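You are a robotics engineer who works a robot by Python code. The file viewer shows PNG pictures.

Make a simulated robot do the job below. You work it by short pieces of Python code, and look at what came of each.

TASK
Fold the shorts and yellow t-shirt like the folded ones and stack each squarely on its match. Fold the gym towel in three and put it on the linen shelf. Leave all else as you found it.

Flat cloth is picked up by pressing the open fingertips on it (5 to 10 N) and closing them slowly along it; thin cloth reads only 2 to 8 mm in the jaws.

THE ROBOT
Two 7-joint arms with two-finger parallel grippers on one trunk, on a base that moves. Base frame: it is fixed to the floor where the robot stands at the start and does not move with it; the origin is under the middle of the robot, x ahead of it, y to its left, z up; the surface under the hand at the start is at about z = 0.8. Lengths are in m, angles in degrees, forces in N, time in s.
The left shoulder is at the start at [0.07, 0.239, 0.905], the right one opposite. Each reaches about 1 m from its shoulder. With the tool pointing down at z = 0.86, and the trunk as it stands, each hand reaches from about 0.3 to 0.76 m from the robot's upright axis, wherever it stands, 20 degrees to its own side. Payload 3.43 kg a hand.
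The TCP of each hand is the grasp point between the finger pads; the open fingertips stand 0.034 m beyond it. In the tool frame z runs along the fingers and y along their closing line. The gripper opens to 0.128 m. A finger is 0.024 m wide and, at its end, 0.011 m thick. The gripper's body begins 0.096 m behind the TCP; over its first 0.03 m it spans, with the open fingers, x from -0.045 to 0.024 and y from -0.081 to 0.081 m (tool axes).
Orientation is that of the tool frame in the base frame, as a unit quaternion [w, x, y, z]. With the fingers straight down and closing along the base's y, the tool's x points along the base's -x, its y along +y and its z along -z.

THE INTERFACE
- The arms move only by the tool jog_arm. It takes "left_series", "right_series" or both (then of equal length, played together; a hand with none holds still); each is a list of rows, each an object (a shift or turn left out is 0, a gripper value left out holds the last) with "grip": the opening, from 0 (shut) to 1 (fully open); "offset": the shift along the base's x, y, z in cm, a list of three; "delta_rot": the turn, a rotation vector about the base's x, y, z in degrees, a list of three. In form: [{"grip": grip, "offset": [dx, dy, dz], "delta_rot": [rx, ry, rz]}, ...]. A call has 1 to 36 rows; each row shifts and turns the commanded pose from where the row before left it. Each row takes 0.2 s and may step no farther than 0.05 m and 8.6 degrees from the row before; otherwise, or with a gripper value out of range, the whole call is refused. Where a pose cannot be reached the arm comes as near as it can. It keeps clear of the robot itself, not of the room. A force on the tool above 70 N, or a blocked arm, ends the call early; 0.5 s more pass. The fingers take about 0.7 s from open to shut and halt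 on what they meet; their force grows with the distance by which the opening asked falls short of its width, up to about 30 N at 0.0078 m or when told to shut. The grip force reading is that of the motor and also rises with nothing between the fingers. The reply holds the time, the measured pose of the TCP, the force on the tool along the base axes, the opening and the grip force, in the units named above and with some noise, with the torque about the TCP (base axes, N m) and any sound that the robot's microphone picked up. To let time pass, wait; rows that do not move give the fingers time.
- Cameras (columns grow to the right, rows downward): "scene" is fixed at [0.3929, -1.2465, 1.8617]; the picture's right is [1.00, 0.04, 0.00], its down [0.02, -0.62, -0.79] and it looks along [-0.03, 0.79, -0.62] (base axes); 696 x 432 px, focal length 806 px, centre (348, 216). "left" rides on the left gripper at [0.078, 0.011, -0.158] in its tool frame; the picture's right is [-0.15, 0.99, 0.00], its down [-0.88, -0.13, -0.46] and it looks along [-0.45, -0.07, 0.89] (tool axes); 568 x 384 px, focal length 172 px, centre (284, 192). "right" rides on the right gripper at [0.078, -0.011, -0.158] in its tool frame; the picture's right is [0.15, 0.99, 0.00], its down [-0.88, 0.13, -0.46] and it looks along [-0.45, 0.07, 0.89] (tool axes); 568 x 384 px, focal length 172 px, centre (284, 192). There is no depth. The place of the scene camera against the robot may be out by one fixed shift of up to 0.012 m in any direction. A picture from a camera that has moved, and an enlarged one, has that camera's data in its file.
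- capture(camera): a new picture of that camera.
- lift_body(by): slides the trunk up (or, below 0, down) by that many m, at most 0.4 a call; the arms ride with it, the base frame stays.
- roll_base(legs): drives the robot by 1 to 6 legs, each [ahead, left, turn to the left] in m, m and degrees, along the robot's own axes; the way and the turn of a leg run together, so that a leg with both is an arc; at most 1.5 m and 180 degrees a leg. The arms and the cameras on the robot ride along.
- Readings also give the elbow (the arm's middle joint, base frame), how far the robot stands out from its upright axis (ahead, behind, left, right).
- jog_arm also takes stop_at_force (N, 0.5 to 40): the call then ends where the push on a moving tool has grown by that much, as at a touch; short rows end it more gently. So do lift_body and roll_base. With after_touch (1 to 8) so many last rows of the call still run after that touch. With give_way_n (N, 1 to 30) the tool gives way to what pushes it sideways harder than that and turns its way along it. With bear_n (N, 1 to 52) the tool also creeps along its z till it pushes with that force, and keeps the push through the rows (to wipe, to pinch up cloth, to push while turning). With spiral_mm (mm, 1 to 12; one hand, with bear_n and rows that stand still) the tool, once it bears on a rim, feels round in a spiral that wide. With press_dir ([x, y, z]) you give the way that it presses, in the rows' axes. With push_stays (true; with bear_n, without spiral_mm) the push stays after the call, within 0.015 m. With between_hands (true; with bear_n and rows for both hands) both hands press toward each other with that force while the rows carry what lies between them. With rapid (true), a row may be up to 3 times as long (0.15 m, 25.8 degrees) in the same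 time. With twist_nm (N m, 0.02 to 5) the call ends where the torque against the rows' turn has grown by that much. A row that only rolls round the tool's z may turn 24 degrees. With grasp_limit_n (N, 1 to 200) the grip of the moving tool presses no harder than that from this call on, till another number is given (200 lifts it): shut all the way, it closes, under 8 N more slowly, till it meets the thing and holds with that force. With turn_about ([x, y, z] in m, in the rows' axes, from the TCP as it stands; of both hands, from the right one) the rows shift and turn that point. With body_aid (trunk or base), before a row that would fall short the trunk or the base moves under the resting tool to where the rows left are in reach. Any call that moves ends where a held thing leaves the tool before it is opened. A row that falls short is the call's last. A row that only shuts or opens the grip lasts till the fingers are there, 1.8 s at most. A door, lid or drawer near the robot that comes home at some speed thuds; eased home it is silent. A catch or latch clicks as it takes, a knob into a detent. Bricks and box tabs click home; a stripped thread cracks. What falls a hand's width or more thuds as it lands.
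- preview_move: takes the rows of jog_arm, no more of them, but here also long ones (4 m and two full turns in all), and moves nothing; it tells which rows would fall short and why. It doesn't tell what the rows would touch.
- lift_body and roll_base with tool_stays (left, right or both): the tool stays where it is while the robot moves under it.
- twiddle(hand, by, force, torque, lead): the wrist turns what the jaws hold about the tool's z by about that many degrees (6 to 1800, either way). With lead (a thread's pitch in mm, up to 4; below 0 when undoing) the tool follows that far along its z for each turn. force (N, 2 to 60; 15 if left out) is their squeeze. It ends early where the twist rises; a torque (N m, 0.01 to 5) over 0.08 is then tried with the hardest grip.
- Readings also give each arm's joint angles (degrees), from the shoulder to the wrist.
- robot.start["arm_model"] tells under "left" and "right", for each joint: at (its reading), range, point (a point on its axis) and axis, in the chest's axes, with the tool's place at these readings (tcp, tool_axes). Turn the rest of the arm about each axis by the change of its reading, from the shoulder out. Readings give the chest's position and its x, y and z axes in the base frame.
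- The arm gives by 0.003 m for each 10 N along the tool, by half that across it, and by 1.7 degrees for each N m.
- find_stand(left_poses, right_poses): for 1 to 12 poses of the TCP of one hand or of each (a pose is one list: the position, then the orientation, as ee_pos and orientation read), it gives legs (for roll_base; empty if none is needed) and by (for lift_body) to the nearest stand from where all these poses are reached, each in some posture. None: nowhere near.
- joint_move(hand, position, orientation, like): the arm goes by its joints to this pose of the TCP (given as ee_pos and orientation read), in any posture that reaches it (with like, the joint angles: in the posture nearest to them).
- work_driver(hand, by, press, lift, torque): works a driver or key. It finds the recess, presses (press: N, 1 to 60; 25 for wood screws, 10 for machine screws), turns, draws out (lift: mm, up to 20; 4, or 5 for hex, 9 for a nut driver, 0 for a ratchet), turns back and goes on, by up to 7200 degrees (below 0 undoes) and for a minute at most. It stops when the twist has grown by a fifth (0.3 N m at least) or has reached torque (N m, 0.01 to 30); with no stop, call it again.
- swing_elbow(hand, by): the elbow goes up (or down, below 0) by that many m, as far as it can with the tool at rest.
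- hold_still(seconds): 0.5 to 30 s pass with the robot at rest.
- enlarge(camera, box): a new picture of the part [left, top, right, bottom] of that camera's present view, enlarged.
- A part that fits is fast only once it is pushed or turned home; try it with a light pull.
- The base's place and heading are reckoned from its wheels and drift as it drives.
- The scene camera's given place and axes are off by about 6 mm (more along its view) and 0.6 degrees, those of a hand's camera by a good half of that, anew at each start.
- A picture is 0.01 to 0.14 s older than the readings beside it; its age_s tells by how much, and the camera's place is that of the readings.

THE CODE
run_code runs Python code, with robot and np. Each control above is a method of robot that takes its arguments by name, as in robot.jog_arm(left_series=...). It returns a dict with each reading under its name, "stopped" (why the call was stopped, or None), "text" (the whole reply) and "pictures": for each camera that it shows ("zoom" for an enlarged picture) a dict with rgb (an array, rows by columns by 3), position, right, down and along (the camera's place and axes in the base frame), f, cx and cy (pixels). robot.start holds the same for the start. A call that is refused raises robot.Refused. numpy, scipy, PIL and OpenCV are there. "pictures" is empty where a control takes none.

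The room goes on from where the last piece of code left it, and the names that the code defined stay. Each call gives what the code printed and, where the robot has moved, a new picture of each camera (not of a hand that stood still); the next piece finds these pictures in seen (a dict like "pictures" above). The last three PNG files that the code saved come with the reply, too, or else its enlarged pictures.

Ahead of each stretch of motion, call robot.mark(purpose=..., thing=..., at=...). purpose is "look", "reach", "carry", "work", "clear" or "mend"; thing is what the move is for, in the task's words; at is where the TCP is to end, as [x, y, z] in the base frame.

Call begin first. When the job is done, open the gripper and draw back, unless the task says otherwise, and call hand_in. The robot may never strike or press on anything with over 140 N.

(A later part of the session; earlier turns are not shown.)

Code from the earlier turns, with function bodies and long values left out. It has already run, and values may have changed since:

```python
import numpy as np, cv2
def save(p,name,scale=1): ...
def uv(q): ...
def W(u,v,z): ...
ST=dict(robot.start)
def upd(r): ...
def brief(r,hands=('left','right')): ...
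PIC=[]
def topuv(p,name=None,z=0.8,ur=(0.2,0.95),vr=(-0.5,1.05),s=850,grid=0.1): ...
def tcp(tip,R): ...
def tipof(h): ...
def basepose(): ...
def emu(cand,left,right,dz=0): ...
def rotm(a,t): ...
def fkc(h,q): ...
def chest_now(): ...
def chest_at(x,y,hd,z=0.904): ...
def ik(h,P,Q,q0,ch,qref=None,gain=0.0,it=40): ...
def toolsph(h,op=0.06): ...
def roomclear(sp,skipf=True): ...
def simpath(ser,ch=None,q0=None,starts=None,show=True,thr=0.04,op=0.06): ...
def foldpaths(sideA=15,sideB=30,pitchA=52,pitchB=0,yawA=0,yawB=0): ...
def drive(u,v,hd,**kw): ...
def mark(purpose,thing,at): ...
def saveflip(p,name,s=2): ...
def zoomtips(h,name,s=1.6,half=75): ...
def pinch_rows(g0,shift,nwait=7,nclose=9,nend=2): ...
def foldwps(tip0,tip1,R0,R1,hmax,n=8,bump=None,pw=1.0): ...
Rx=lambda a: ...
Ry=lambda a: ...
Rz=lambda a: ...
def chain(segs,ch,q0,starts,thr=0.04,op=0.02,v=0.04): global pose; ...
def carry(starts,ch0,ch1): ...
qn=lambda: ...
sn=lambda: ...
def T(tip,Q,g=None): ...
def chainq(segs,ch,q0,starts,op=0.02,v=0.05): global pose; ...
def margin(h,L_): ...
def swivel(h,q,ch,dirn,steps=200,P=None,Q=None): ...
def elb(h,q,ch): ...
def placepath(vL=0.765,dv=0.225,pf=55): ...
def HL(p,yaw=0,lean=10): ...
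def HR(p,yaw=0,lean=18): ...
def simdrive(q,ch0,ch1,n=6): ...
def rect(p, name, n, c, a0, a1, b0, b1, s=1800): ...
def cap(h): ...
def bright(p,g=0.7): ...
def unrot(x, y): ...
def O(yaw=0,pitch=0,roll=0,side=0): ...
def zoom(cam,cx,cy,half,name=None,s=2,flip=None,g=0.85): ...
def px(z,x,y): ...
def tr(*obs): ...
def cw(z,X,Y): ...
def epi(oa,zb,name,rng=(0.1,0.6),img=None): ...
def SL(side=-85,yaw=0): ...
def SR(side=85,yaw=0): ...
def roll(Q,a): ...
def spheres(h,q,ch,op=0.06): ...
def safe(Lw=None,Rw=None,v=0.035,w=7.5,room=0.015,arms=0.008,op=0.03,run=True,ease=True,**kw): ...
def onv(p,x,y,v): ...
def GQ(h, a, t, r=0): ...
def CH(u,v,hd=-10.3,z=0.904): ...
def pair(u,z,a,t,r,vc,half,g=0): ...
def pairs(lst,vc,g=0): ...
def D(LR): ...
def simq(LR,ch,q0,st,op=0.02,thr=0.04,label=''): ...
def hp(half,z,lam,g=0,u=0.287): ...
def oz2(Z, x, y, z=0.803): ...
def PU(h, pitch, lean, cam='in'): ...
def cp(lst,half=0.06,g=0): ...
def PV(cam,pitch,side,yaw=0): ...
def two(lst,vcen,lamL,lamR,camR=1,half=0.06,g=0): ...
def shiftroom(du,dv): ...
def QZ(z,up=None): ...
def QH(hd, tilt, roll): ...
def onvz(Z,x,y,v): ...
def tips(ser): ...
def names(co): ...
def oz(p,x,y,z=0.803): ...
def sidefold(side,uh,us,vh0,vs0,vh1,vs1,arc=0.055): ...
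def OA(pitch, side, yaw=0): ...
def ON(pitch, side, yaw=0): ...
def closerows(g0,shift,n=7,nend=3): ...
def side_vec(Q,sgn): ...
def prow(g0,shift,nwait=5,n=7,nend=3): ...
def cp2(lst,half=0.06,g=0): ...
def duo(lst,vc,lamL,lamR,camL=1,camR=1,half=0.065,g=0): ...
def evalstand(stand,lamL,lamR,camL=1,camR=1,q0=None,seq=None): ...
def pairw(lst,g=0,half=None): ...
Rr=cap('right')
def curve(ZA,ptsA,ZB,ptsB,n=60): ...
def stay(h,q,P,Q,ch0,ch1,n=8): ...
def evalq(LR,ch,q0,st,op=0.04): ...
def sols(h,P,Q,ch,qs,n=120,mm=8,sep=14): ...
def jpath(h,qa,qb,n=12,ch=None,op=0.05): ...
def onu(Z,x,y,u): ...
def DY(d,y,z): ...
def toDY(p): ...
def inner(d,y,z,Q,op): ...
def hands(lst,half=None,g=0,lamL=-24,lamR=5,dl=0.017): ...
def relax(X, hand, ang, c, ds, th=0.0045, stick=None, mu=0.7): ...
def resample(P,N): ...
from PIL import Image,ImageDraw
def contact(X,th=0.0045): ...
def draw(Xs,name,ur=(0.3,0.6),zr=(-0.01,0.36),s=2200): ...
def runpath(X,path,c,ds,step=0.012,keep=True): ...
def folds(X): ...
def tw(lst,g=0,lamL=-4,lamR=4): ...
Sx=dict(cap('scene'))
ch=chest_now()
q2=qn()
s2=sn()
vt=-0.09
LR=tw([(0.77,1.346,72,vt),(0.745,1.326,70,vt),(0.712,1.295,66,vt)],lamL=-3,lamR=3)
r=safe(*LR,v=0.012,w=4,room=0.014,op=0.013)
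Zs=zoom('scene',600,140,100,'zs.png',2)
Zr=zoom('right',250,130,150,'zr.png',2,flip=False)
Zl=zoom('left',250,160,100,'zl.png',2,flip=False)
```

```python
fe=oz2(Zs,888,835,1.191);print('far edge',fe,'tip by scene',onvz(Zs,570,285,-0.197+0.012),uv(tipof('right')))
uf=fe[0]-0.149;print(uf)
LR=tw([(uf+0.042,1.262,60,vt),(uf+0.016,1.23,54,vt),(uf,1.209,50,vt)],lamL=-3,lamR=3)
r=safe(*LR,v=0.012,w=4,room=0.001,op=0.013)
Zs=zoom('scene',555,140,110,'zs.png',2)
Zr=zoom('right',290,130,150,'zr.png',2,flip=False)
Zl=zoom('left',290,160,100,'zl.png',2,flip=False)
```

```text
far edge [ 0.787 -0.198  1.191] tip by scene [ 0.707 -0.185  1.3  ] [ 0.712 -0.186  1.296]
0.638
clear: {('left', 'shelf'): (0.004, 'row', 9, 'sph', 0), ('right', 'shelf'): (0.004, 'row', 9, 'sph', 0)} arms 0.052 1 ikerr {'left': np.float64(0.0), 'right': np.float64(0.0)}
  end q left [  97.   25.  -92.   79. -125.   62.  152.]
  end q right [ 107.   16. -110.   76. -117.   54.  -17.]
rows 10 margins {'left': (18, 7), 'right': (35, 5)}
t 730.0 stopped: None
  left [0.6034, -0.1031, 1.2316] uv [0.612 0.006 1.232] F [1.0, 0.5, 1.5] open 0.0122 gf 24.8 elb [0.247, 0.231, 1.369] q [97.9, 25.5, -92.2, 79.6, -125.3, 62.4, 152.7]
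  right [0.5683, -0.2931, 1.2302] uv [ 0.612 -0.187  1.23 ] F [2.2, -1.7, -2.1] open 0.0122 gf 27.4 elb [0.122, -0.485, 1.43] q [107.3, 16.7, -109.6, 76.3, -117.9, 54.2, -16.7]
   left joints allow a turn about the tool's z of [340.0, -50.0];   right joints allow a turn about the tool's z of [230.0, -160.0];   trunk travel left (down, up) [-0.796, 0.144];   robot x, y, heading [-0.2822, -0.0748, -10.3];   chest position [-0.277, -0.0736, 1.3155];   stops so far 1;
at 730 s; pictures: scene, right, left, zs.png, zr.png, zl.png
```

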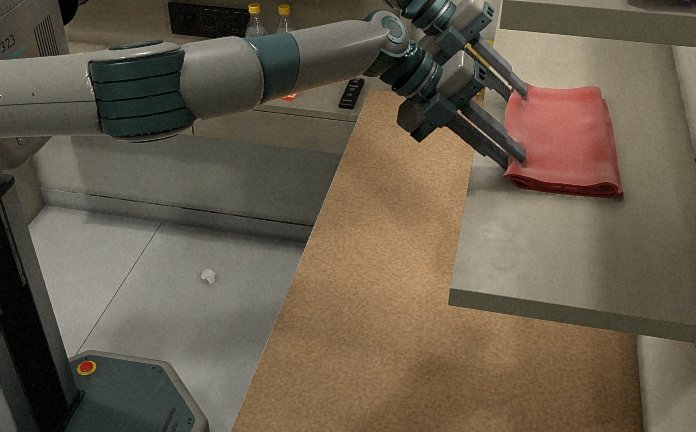

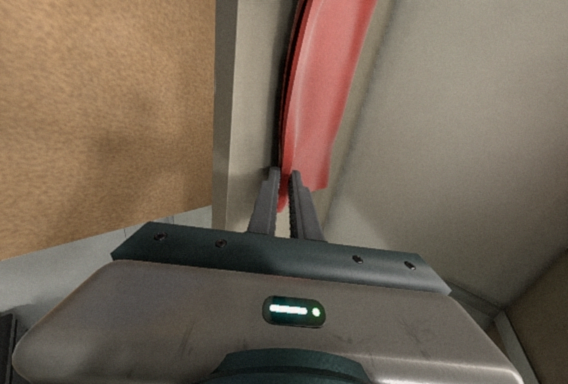

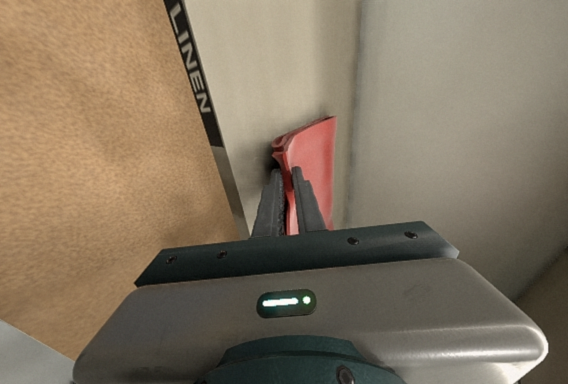

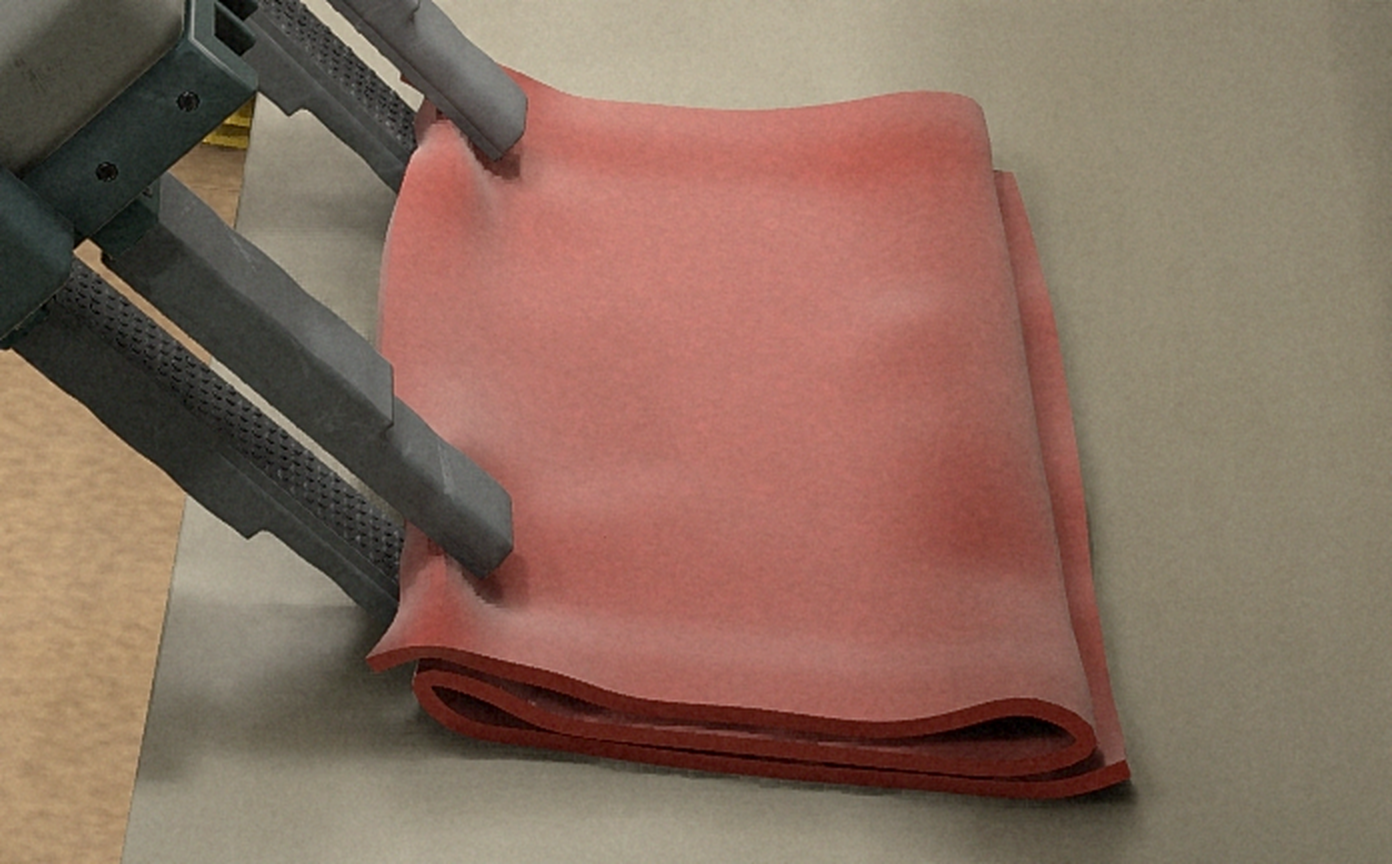

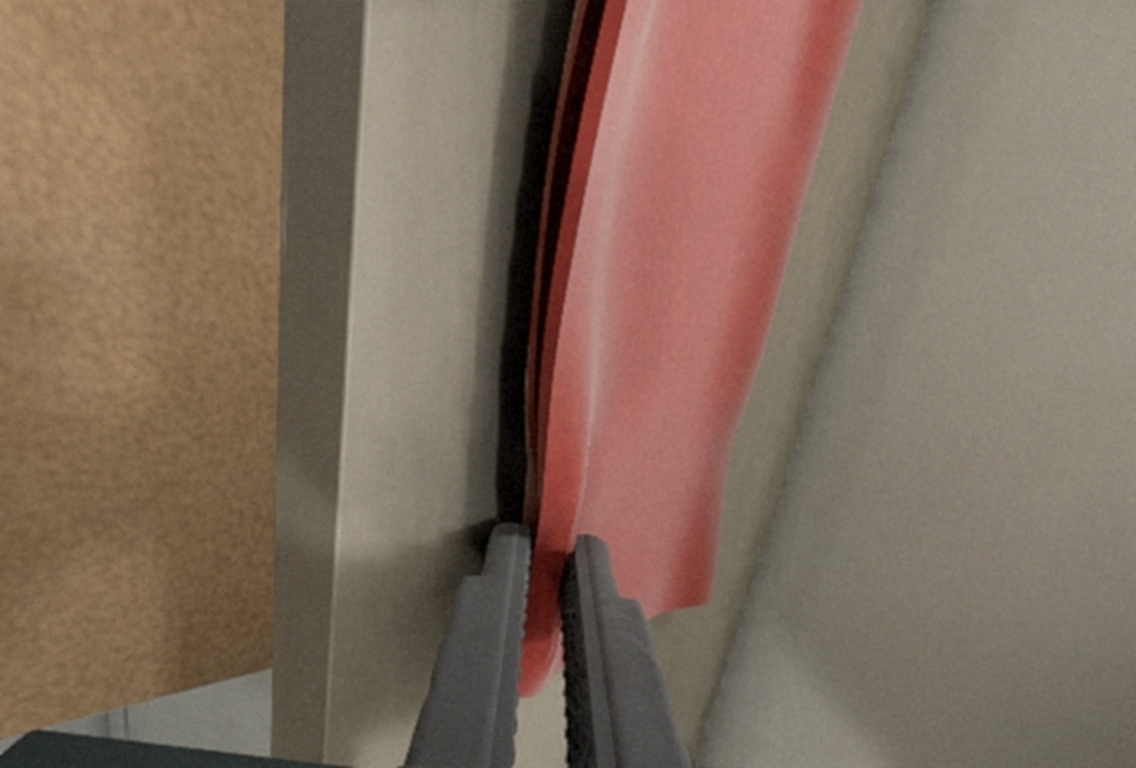

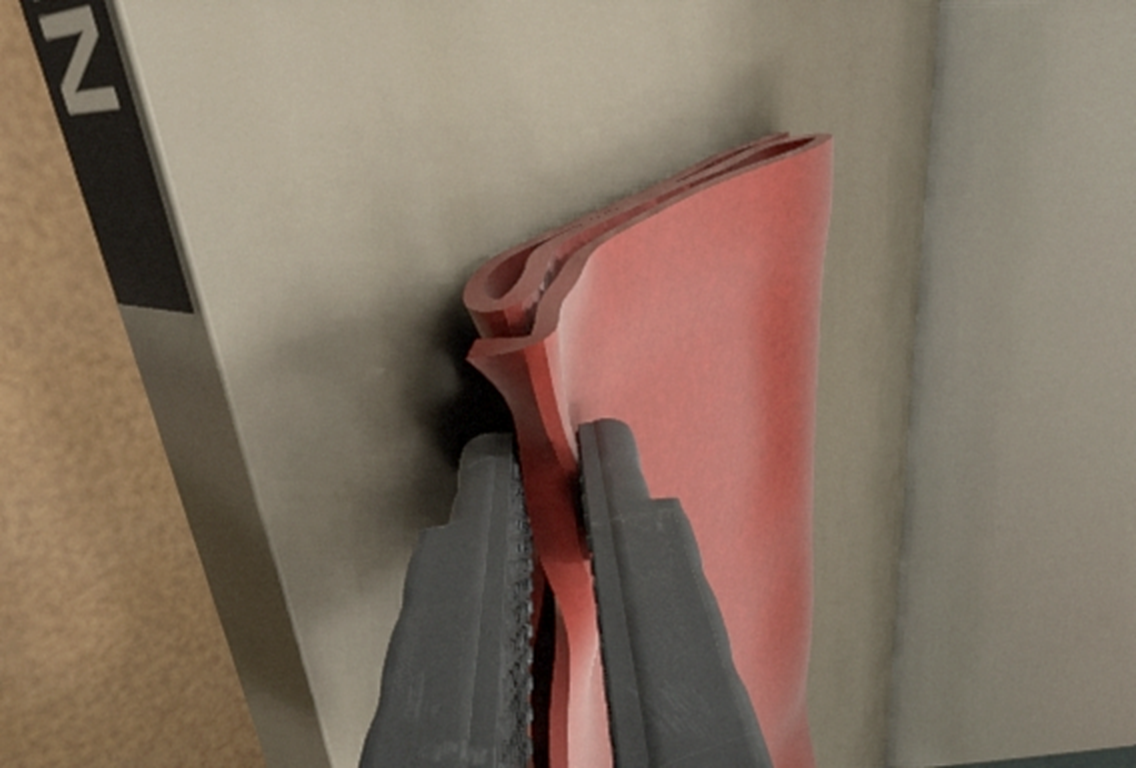

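```python
mark('clear','gym towel',W(0.44,vt,1.32))
L1,R1=tw([(uf,1.215,50,vt)],0.22,-3,3);L2,R2=tw([(uf-0.03,1.217,50,vt)],0.25,-3,3)
r=safe(L1+L2,R1+R2,v=0.005,w=3,room=-0.004,op=0.028)
if r and not r['stopped']:
    LR=tw([(0.56,1.24,50,vt),(0.47,1.30,50,vt)],0.45,-3,3)
    r=safe(*LR,v=0.025,w=4,room=-0.004,op=0.03)
Zs=zoom('scene',560,140,110,'zs.png',2)
topuv(cap('right'),'tr.png',1.2,(0.52,0.92),(-0.32,0.2),1800,0.05)
topuv(cap('left'),'tl.png',1.2,(0.52,0.92),(-0.32,0.2),1800,0.05)
```

```text
clear: {('left', 'shelf'): (0.002, 'row', 0, 'sph', 0), ('right', 'shelf'): (0.001, 'row', 0, 'sph', 0)} arms 0.052 0 ikerr {'left': np.float64(0.0), 'right': np.float64(0.0)}
  end q left [  98.   28.  -92.   86. -126.   65.  156.]
  end q right [ 109.   19. -110.   83. -119.   57.  -13.]
rows 9 margins {'left': (16, 7), 'right': (37, 3)}
t 732.2 stopped: None
  left [0.5736, -0.0973, 1.2387] uv [0.582 0.007 1.239] F [1.0, -0.1, 1.1] open 0.031 gf 0.0 elb [0.242, 0.251, 1.374] q [98.5, 28.2, -91.6, 86.9, -126.1, 65.5, 155.8]
  right [0.5393, -0.2874, 1.2394] uv [ 0.582 -0.186  1.239] F [2.9, -1.6, -2.2] open 0.031 gf 0.0 elb [0.111, -0.498, 1.446] q [109.7, 18.6, -110.3, 83.4, -119.0, 56.6, -12.1]
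   left joints allow a turn about the tool's z of [350.0, -50.0];   right joints allow a turn about the tool's z of [230.0, -170.0];   trunk travel left (down, up) [-0.796, 0.144];   robot x, y, heading [-0.2822, -0.0748, -10.3];   chest position [-0.2774, -0.0734, 1.3163];   stops so far 1;
clear: {('left', 'shelf'): (0.012, 'row', 0, 'sph', 0), ('right', 'shelf'): (0.013, 'row', 0, 'sph', 0)} arms 0.052 7 ikerr {'left': np.float64(0.0), 'right': np.float64(0.0)}
  end q left [ 100.   34.  -78.  111. -123.   88.  163.]
  end q right [ 121.   25. -107.  108. -114.   70.   -1.]
rows 8 margins {'left': (9, 7), 'right': (36, 4)}
t 734.4 stopped: None
  left [0.4386, -0.073, 1.3217] uv [0.445 0.007 1.322] F [1.0, -0.2, 1.0] open 0.0579 gf 0.0 elb [0.212, 0.304, 1.433] q [108.2, 35.3, -88.6, 111.7, -120.5, 81.2, 167.8]
  right [0.4037, -0.264, 1.3213] uv [ 0.444 -0.188  1.321] F [2.2, -1.9, -2.3] open 0.0579 gf 0.0 elb [0.053, -0.536, 1.52] q [121.9, 25.4, -106.7, 108.1, -114.4, 69.7, -1.2]
   left joints allow a turn about the tool's z of [360.0, -30.0];   right joints allow a turn about the tool's z of [210.0, -180.0];   trunk travel left (down, up) [-0.796, 0.144];   robot x, y, heading [-0.2822, -0.0748, -10.3];   chest position [-0.2779, -0.0734, 1.3162];   stops so far 1;
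at 734 s; pictures: scene, right, left, zs.png, tr.png, tl.png
```

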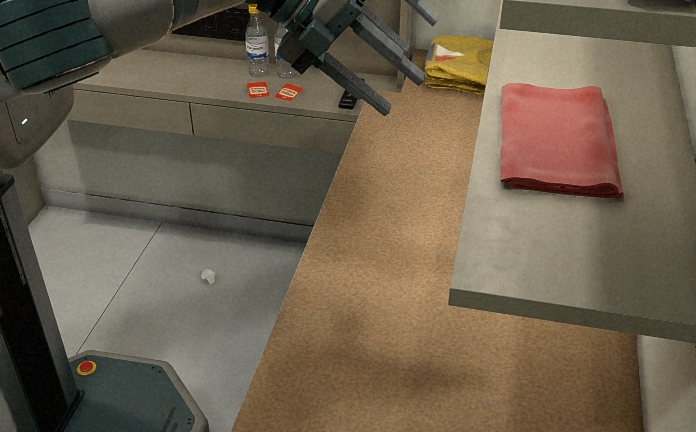

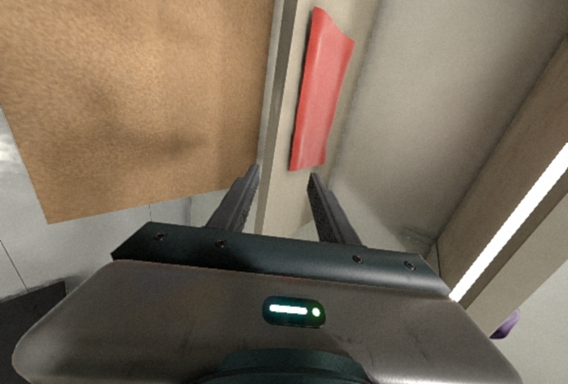

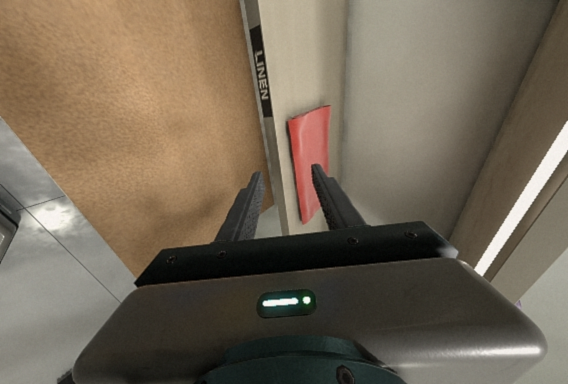

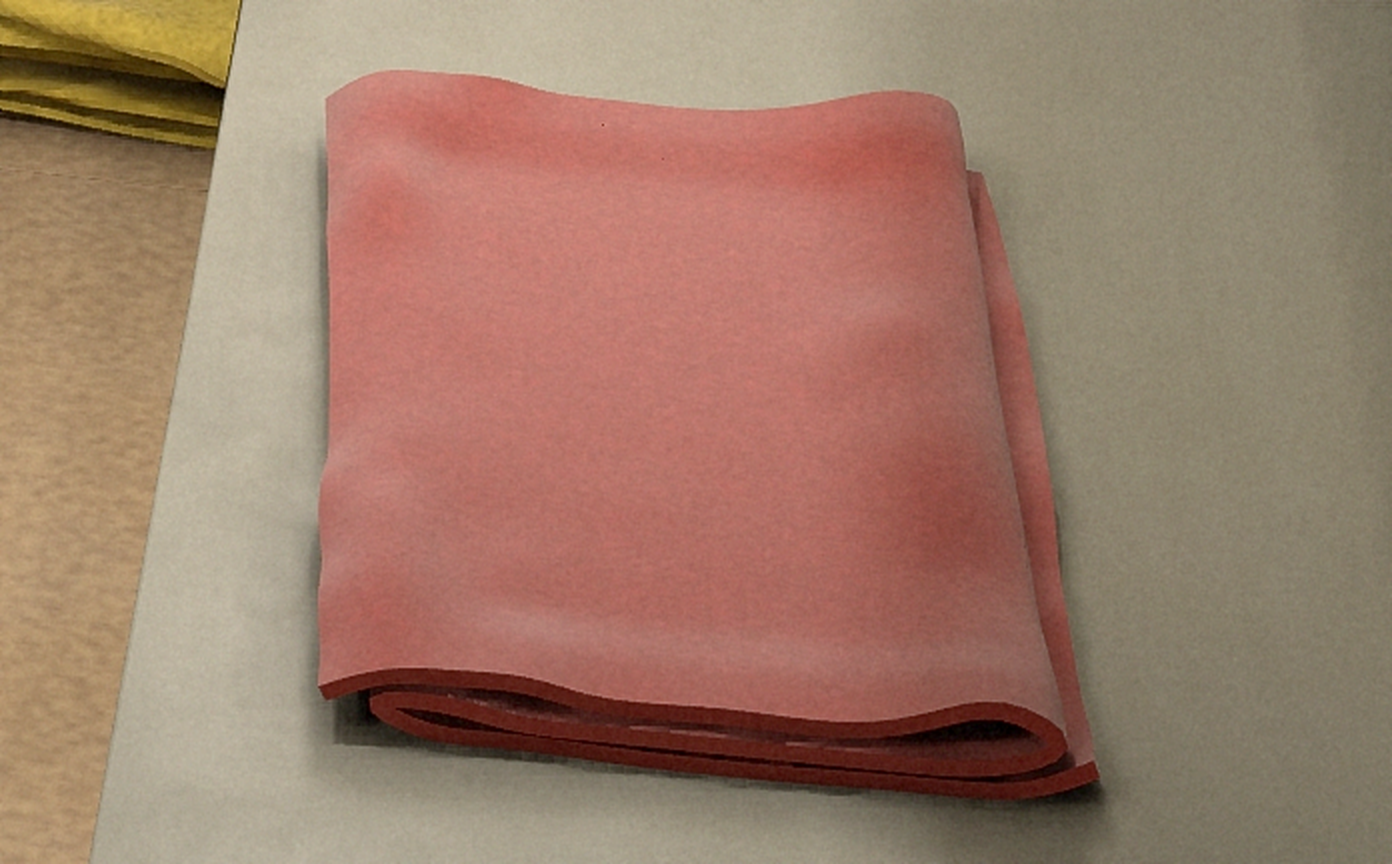

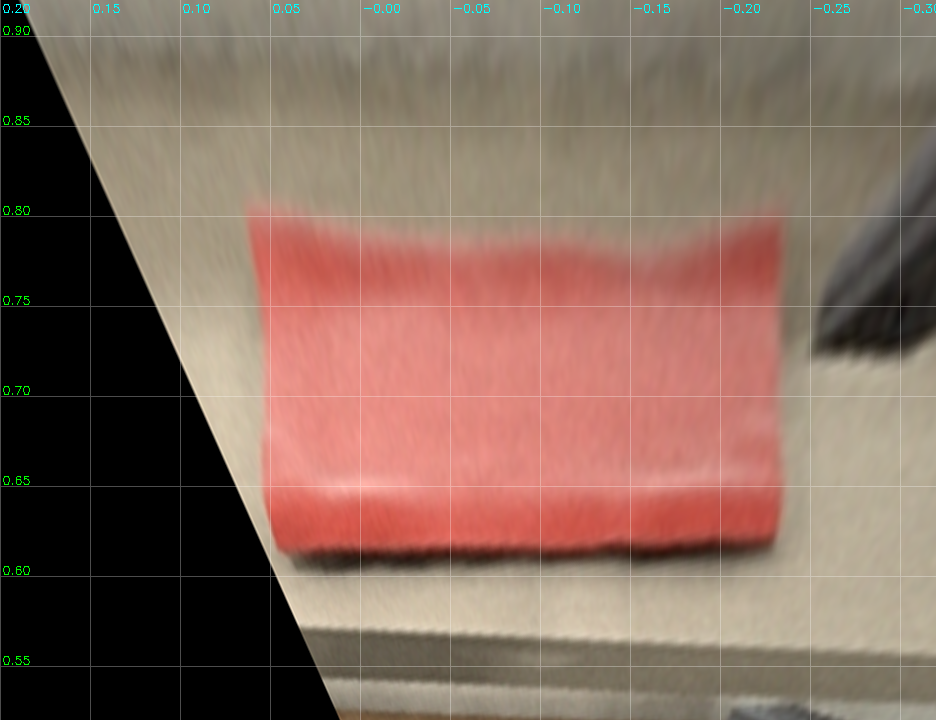

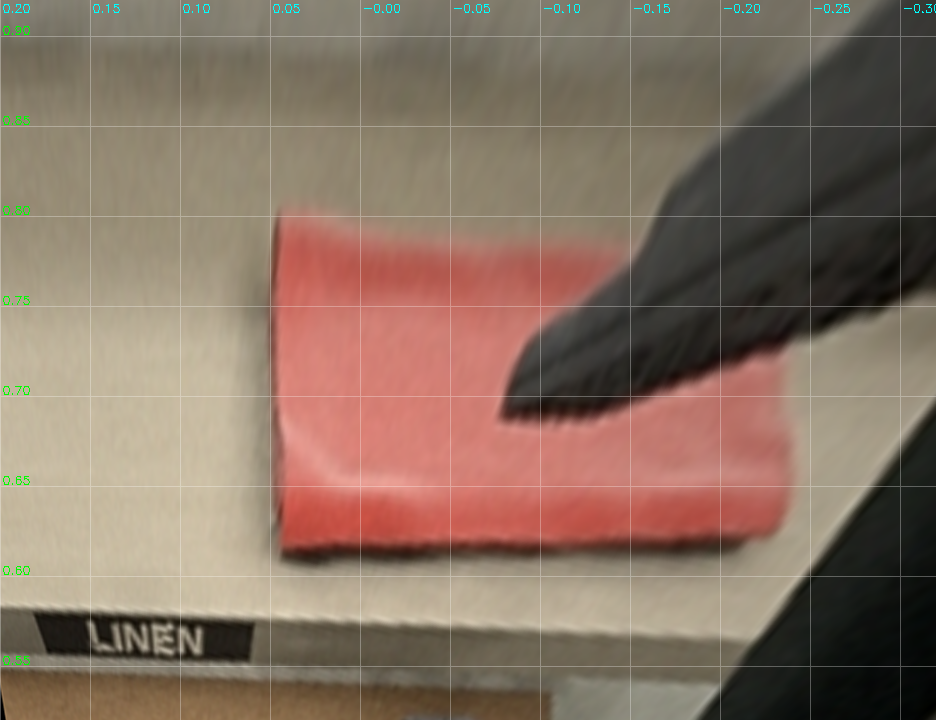

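```python
a=robot.start['pictures']['scene']['rgb'];b=cap('scene')['rgb']
Image.fromarray(np.vstack([a,b]).astype(np.uint8)).resize((1044,1296),Image.LANCZOS).save('cmp.png')
Zs=zoom('scene',455,65,58,'zs.png',2)
# last hand-camera view that showed both stacks
best=None
for i,p in enumerate(PIC[-16:]):
    if 'right' in p:
        q=p['right'];d=W(0.7,0.7,1.1)-np.array(q['position']);zc=d@np.array(q['along'])
        if zc>0:
            x=q['cx']+q['f']*(d@np.array(q['right']))/zc;y=q['cy']+q['f']*(d@np.array(q['down']))/zc
            if 20<x<548 and 20<y<364: best=q
print(best is not None)
if best: save(bright(best,0.85),'r.png',2)
```

```text
False
at 734 s; pictures: cmp.png, zs.png
```

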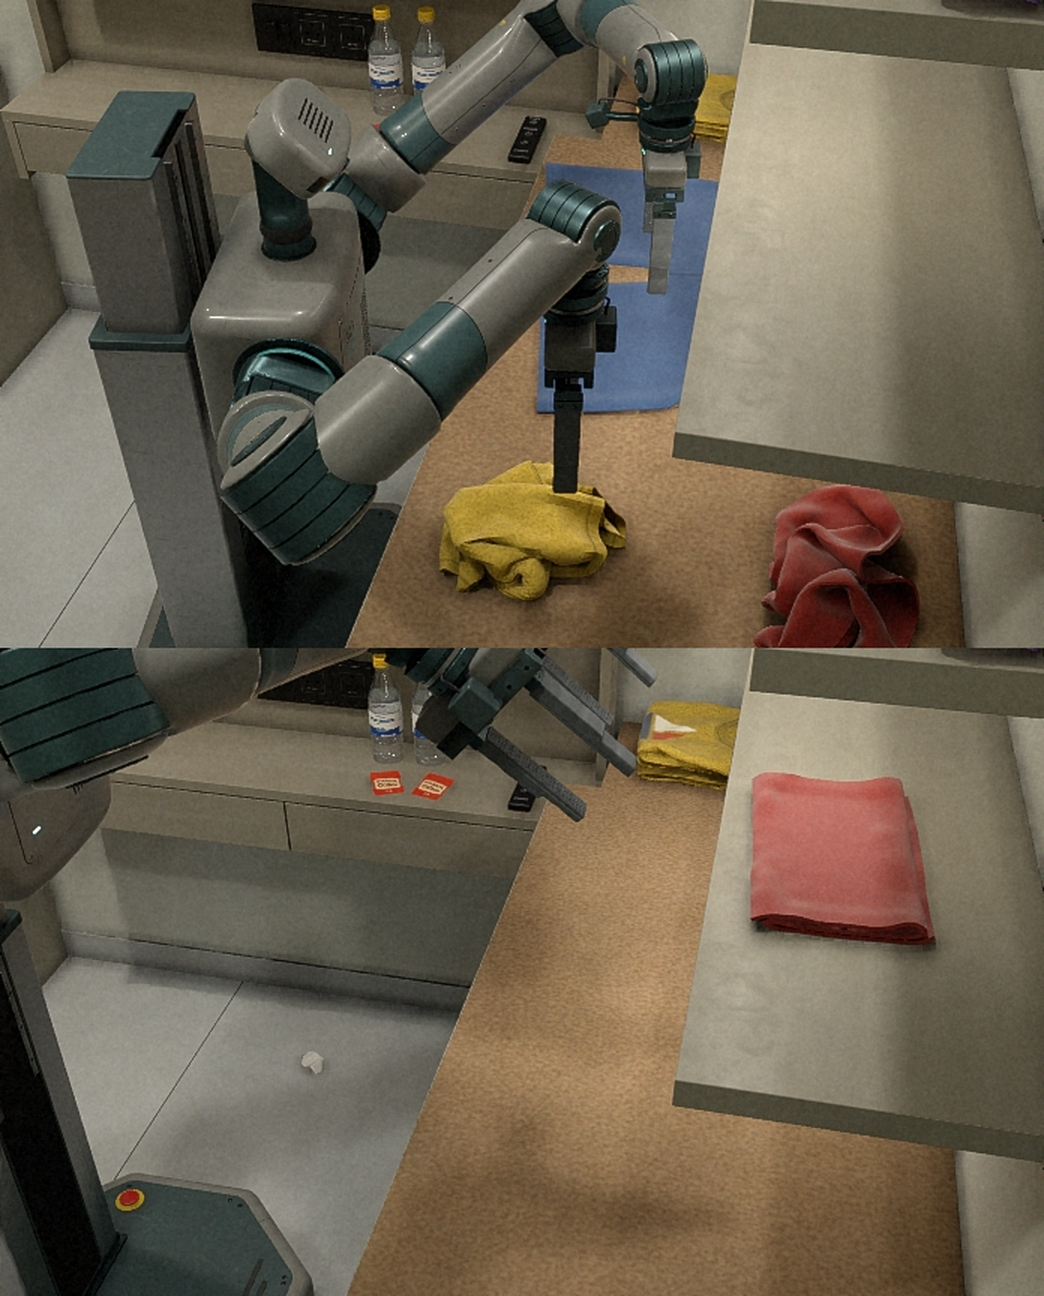

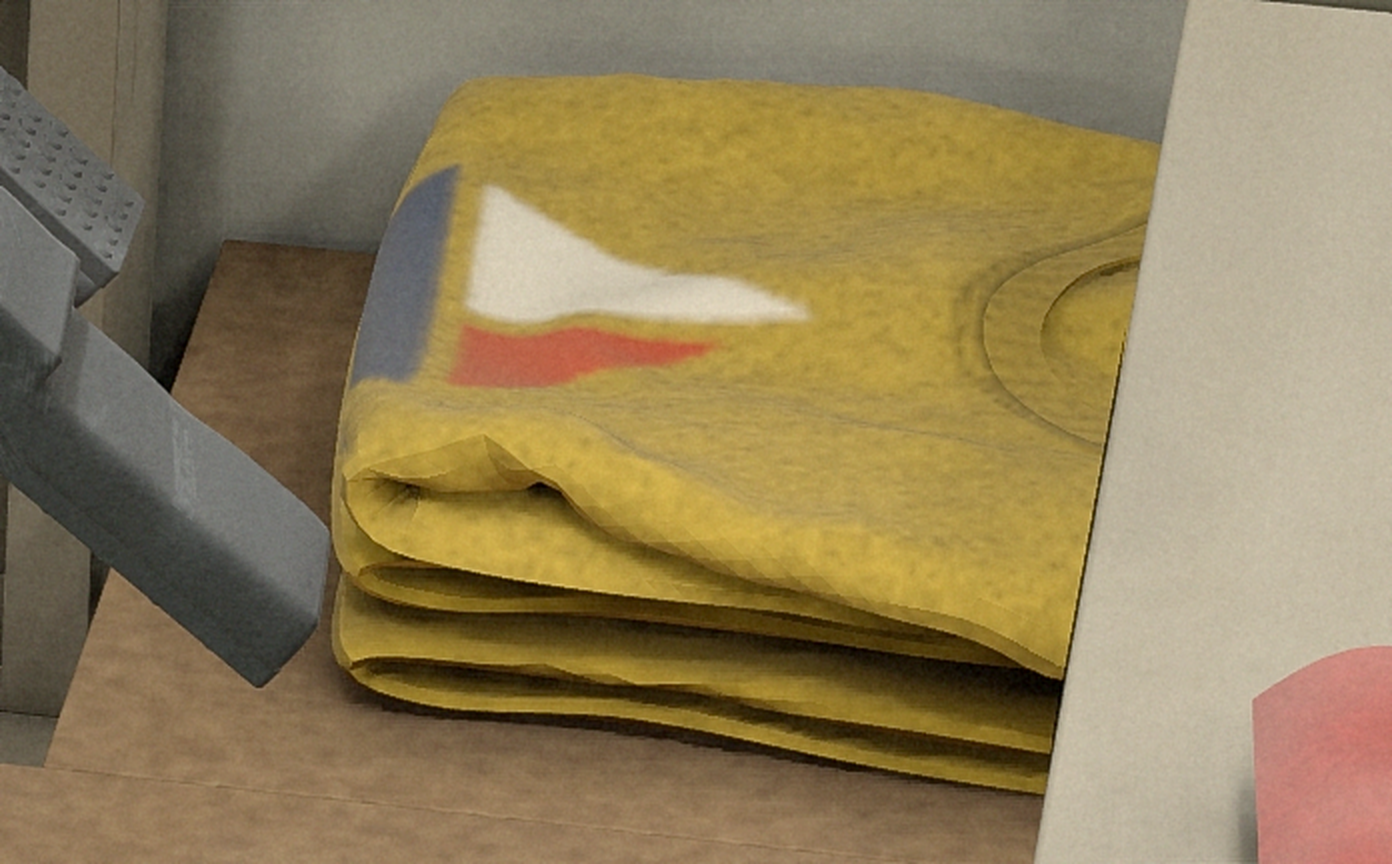

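```python
def proj(q,X):
    d=X-np.array(q['position']);zc=d@np.array(q['along'])
    return (q['cx']+q['f']*(d@np.array(q['right']))/zc,q['cy']+q['f']*(d@np.array(q['down']))/zc,zc,np.linalg.norm(d))
X=W(0.70,0.62,1.22);c=[]
for i,p in enumerate(PIC):
    for h in('left','right'):
        if h in p:
            x,y,zc,dist=proj(p[h],X)
            if zc>0 and 30<x<538 and 25<y<225 and p[h]['position'][2]>1.25: c.append((i,h,round(x),round(y),round(dist,2)))
print(len(PIC),c[-40:])
tiles=[]
for i in range(0,min(len(PIC),60),4):
    if 'scene' in PIC[i]: tiles.append(PIC[i]['scene']['rgb'][236:316,168:248])
Image.fromarray(np.hstack(tiles).astype(np.uint8)).save('t.png')
```

```text
0 []
Traceback (most recent call last):
  File "code329", line 14, in <module>
    Image.fromarray(np.hstack(tiles).astype(np.uint8)).save('t.png')
                    ~~~~~~~~~^^^^^^^
ValueError: need at least one array to concatenate
at 734 s; pictures: none, as the robot has not moved
```

```python
Sx=dict(cap('scene'));Sx['flip']=False;Sx['s']=1
pu=oz2(Sx,208,276,0.015);X=W(*pu);print(pu)
tiles=[]
for h in('left','right'):
    q=robot.start['pictures'][h];x,y,zc,dist=proj(q,X);print(h,x,y,zc)
    im=Image.fromarray(q['rgb'].astype(np.uint8)).copy();d=ImageDraw.Draw(im);d.ellipse([x-14,y-14,x+14,y+14],outline='lime');tiles.append(np.array(im))
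Image.fromarray(np.vstack(tiles)).resize((852,1152),Image.LANCZOS).save('t.png')
print(ST['left_opening'] if 'left_opening' in ST else [ (k,ST[k]) for k in ST if 'open' in k])
```

```text
[-0.296  0.717  0.015]
left 432.44101242148554 -93.0754356400297 0.6853060612746102
right 507.8241972961425 32.9806726526279 0.8879087662982714
0.0579
at 734 s; pictures: t.png
```

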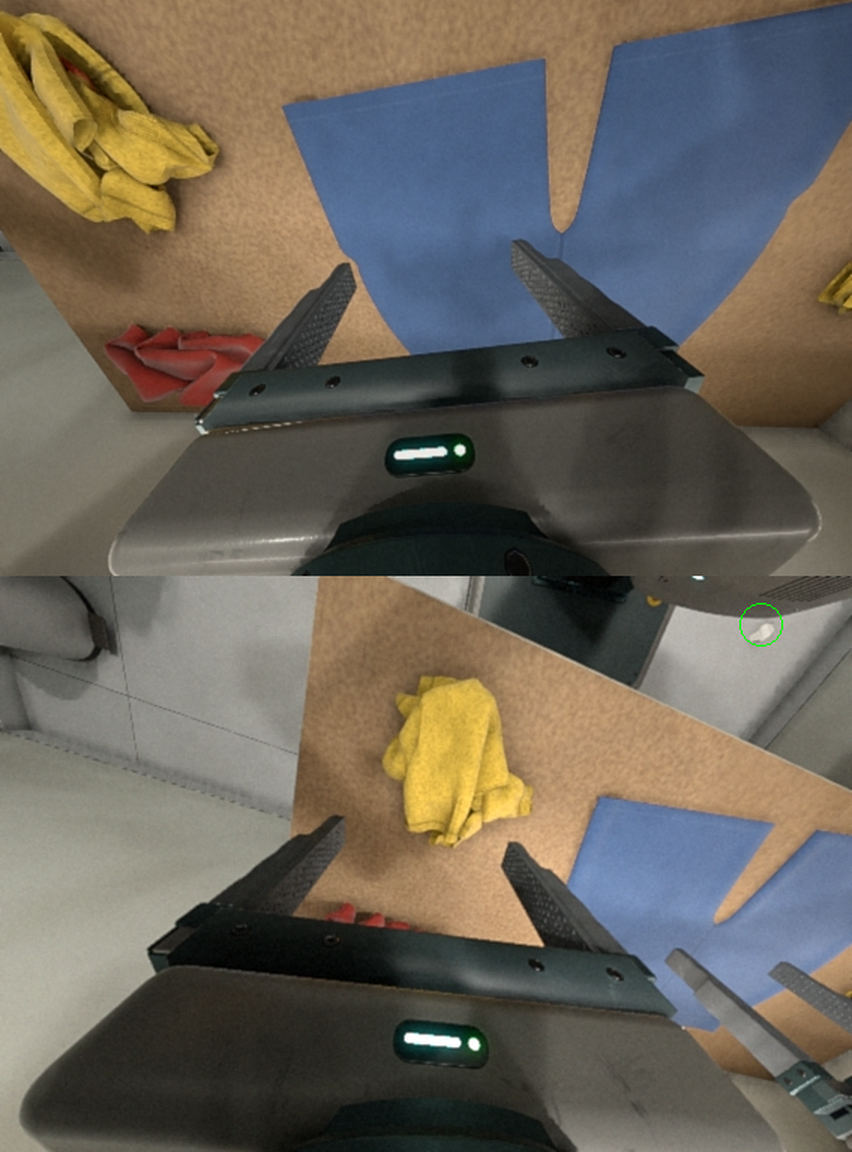

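```python
q=robot.start['pictures']['right']
topuv(q,'a.png',0.0,(-0.7,0.2),(0.2,1.15),900,0.1)
topuv(Rr,'b.png',0.0,(-0.7,0.2),(0.2,1.15),900,0.1)
topuv(cap('scene'),'c.png',0.0,(-0.7,0.2),(0.2,1.15),900,0.1)
```

```text
Traceback (most recent call last):
  File "code331", line 2, in <module>
    topuv(q,'a.png',0.0,(-0.7,0.2),(0.2,1.15),900,0.1)
    ~~~~~^^^^^^^^^^^^^^^^^^^^^^^^^^^^^^^^^^^^^^^^^^^^^
  File "code12", line 18, in topuv
    return top(q,name,z,ur,vr,s,grid)
  File "code3", line 25, in top
    uv,zz=proj(p,P)
    ^^^^^
ValueError: too many values to unpack (expected 2)
at 734 s; pictures: none, as the robot has not moved
```

```python
def proj(p,P):
    d=np.asarray(P,float)-np.array(p['position']);zz=d@np.array(p['along'])
    return np.stack([p['cx']+p['f']*(d@np.array(p['right']))/zz,p['cy']+p['f']*(d@np.array(p['down']))/zz],-1),zz
q=robot.start['pictures']['right']
topuv(q,'a.png',0.0,(-0.7,0.2),(0.2,1.15),900,0.1)
topuv(Rr,'b.png',0.0,(-0.7,0.2),(0.2,1.15),900,0.1)
topuv(cap('scene'),'c.png',0.0,(-0.7,0.2),(0.2,1.15),900,0.1)
```

```text
at 734 s; pictures: a.png, b.png, c.png
```

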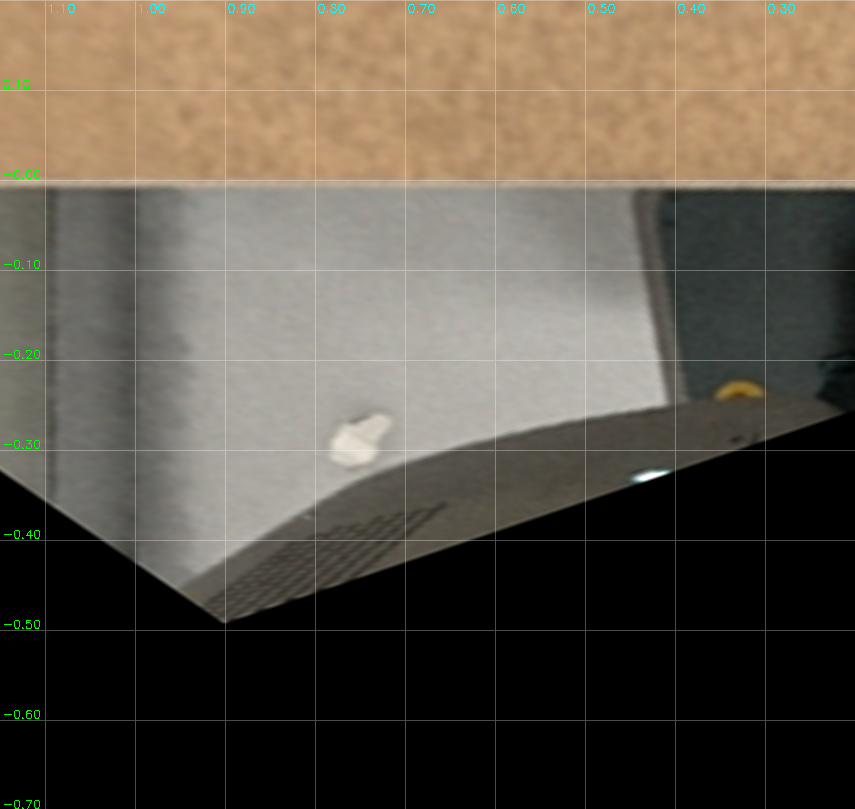

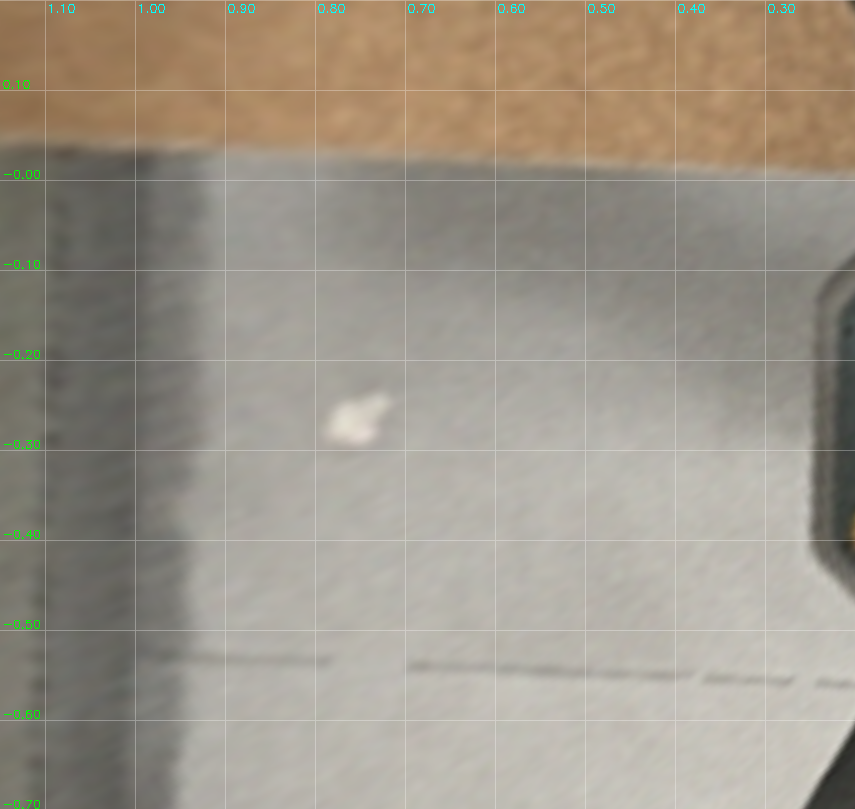

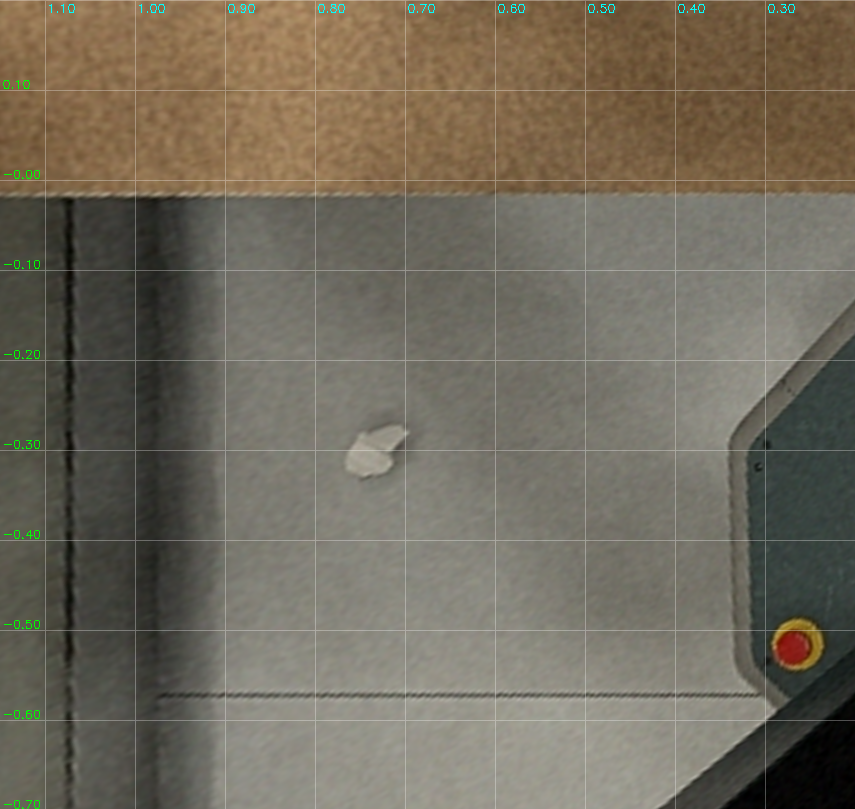

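Request:
hand_in()

```text
Handed in.
```

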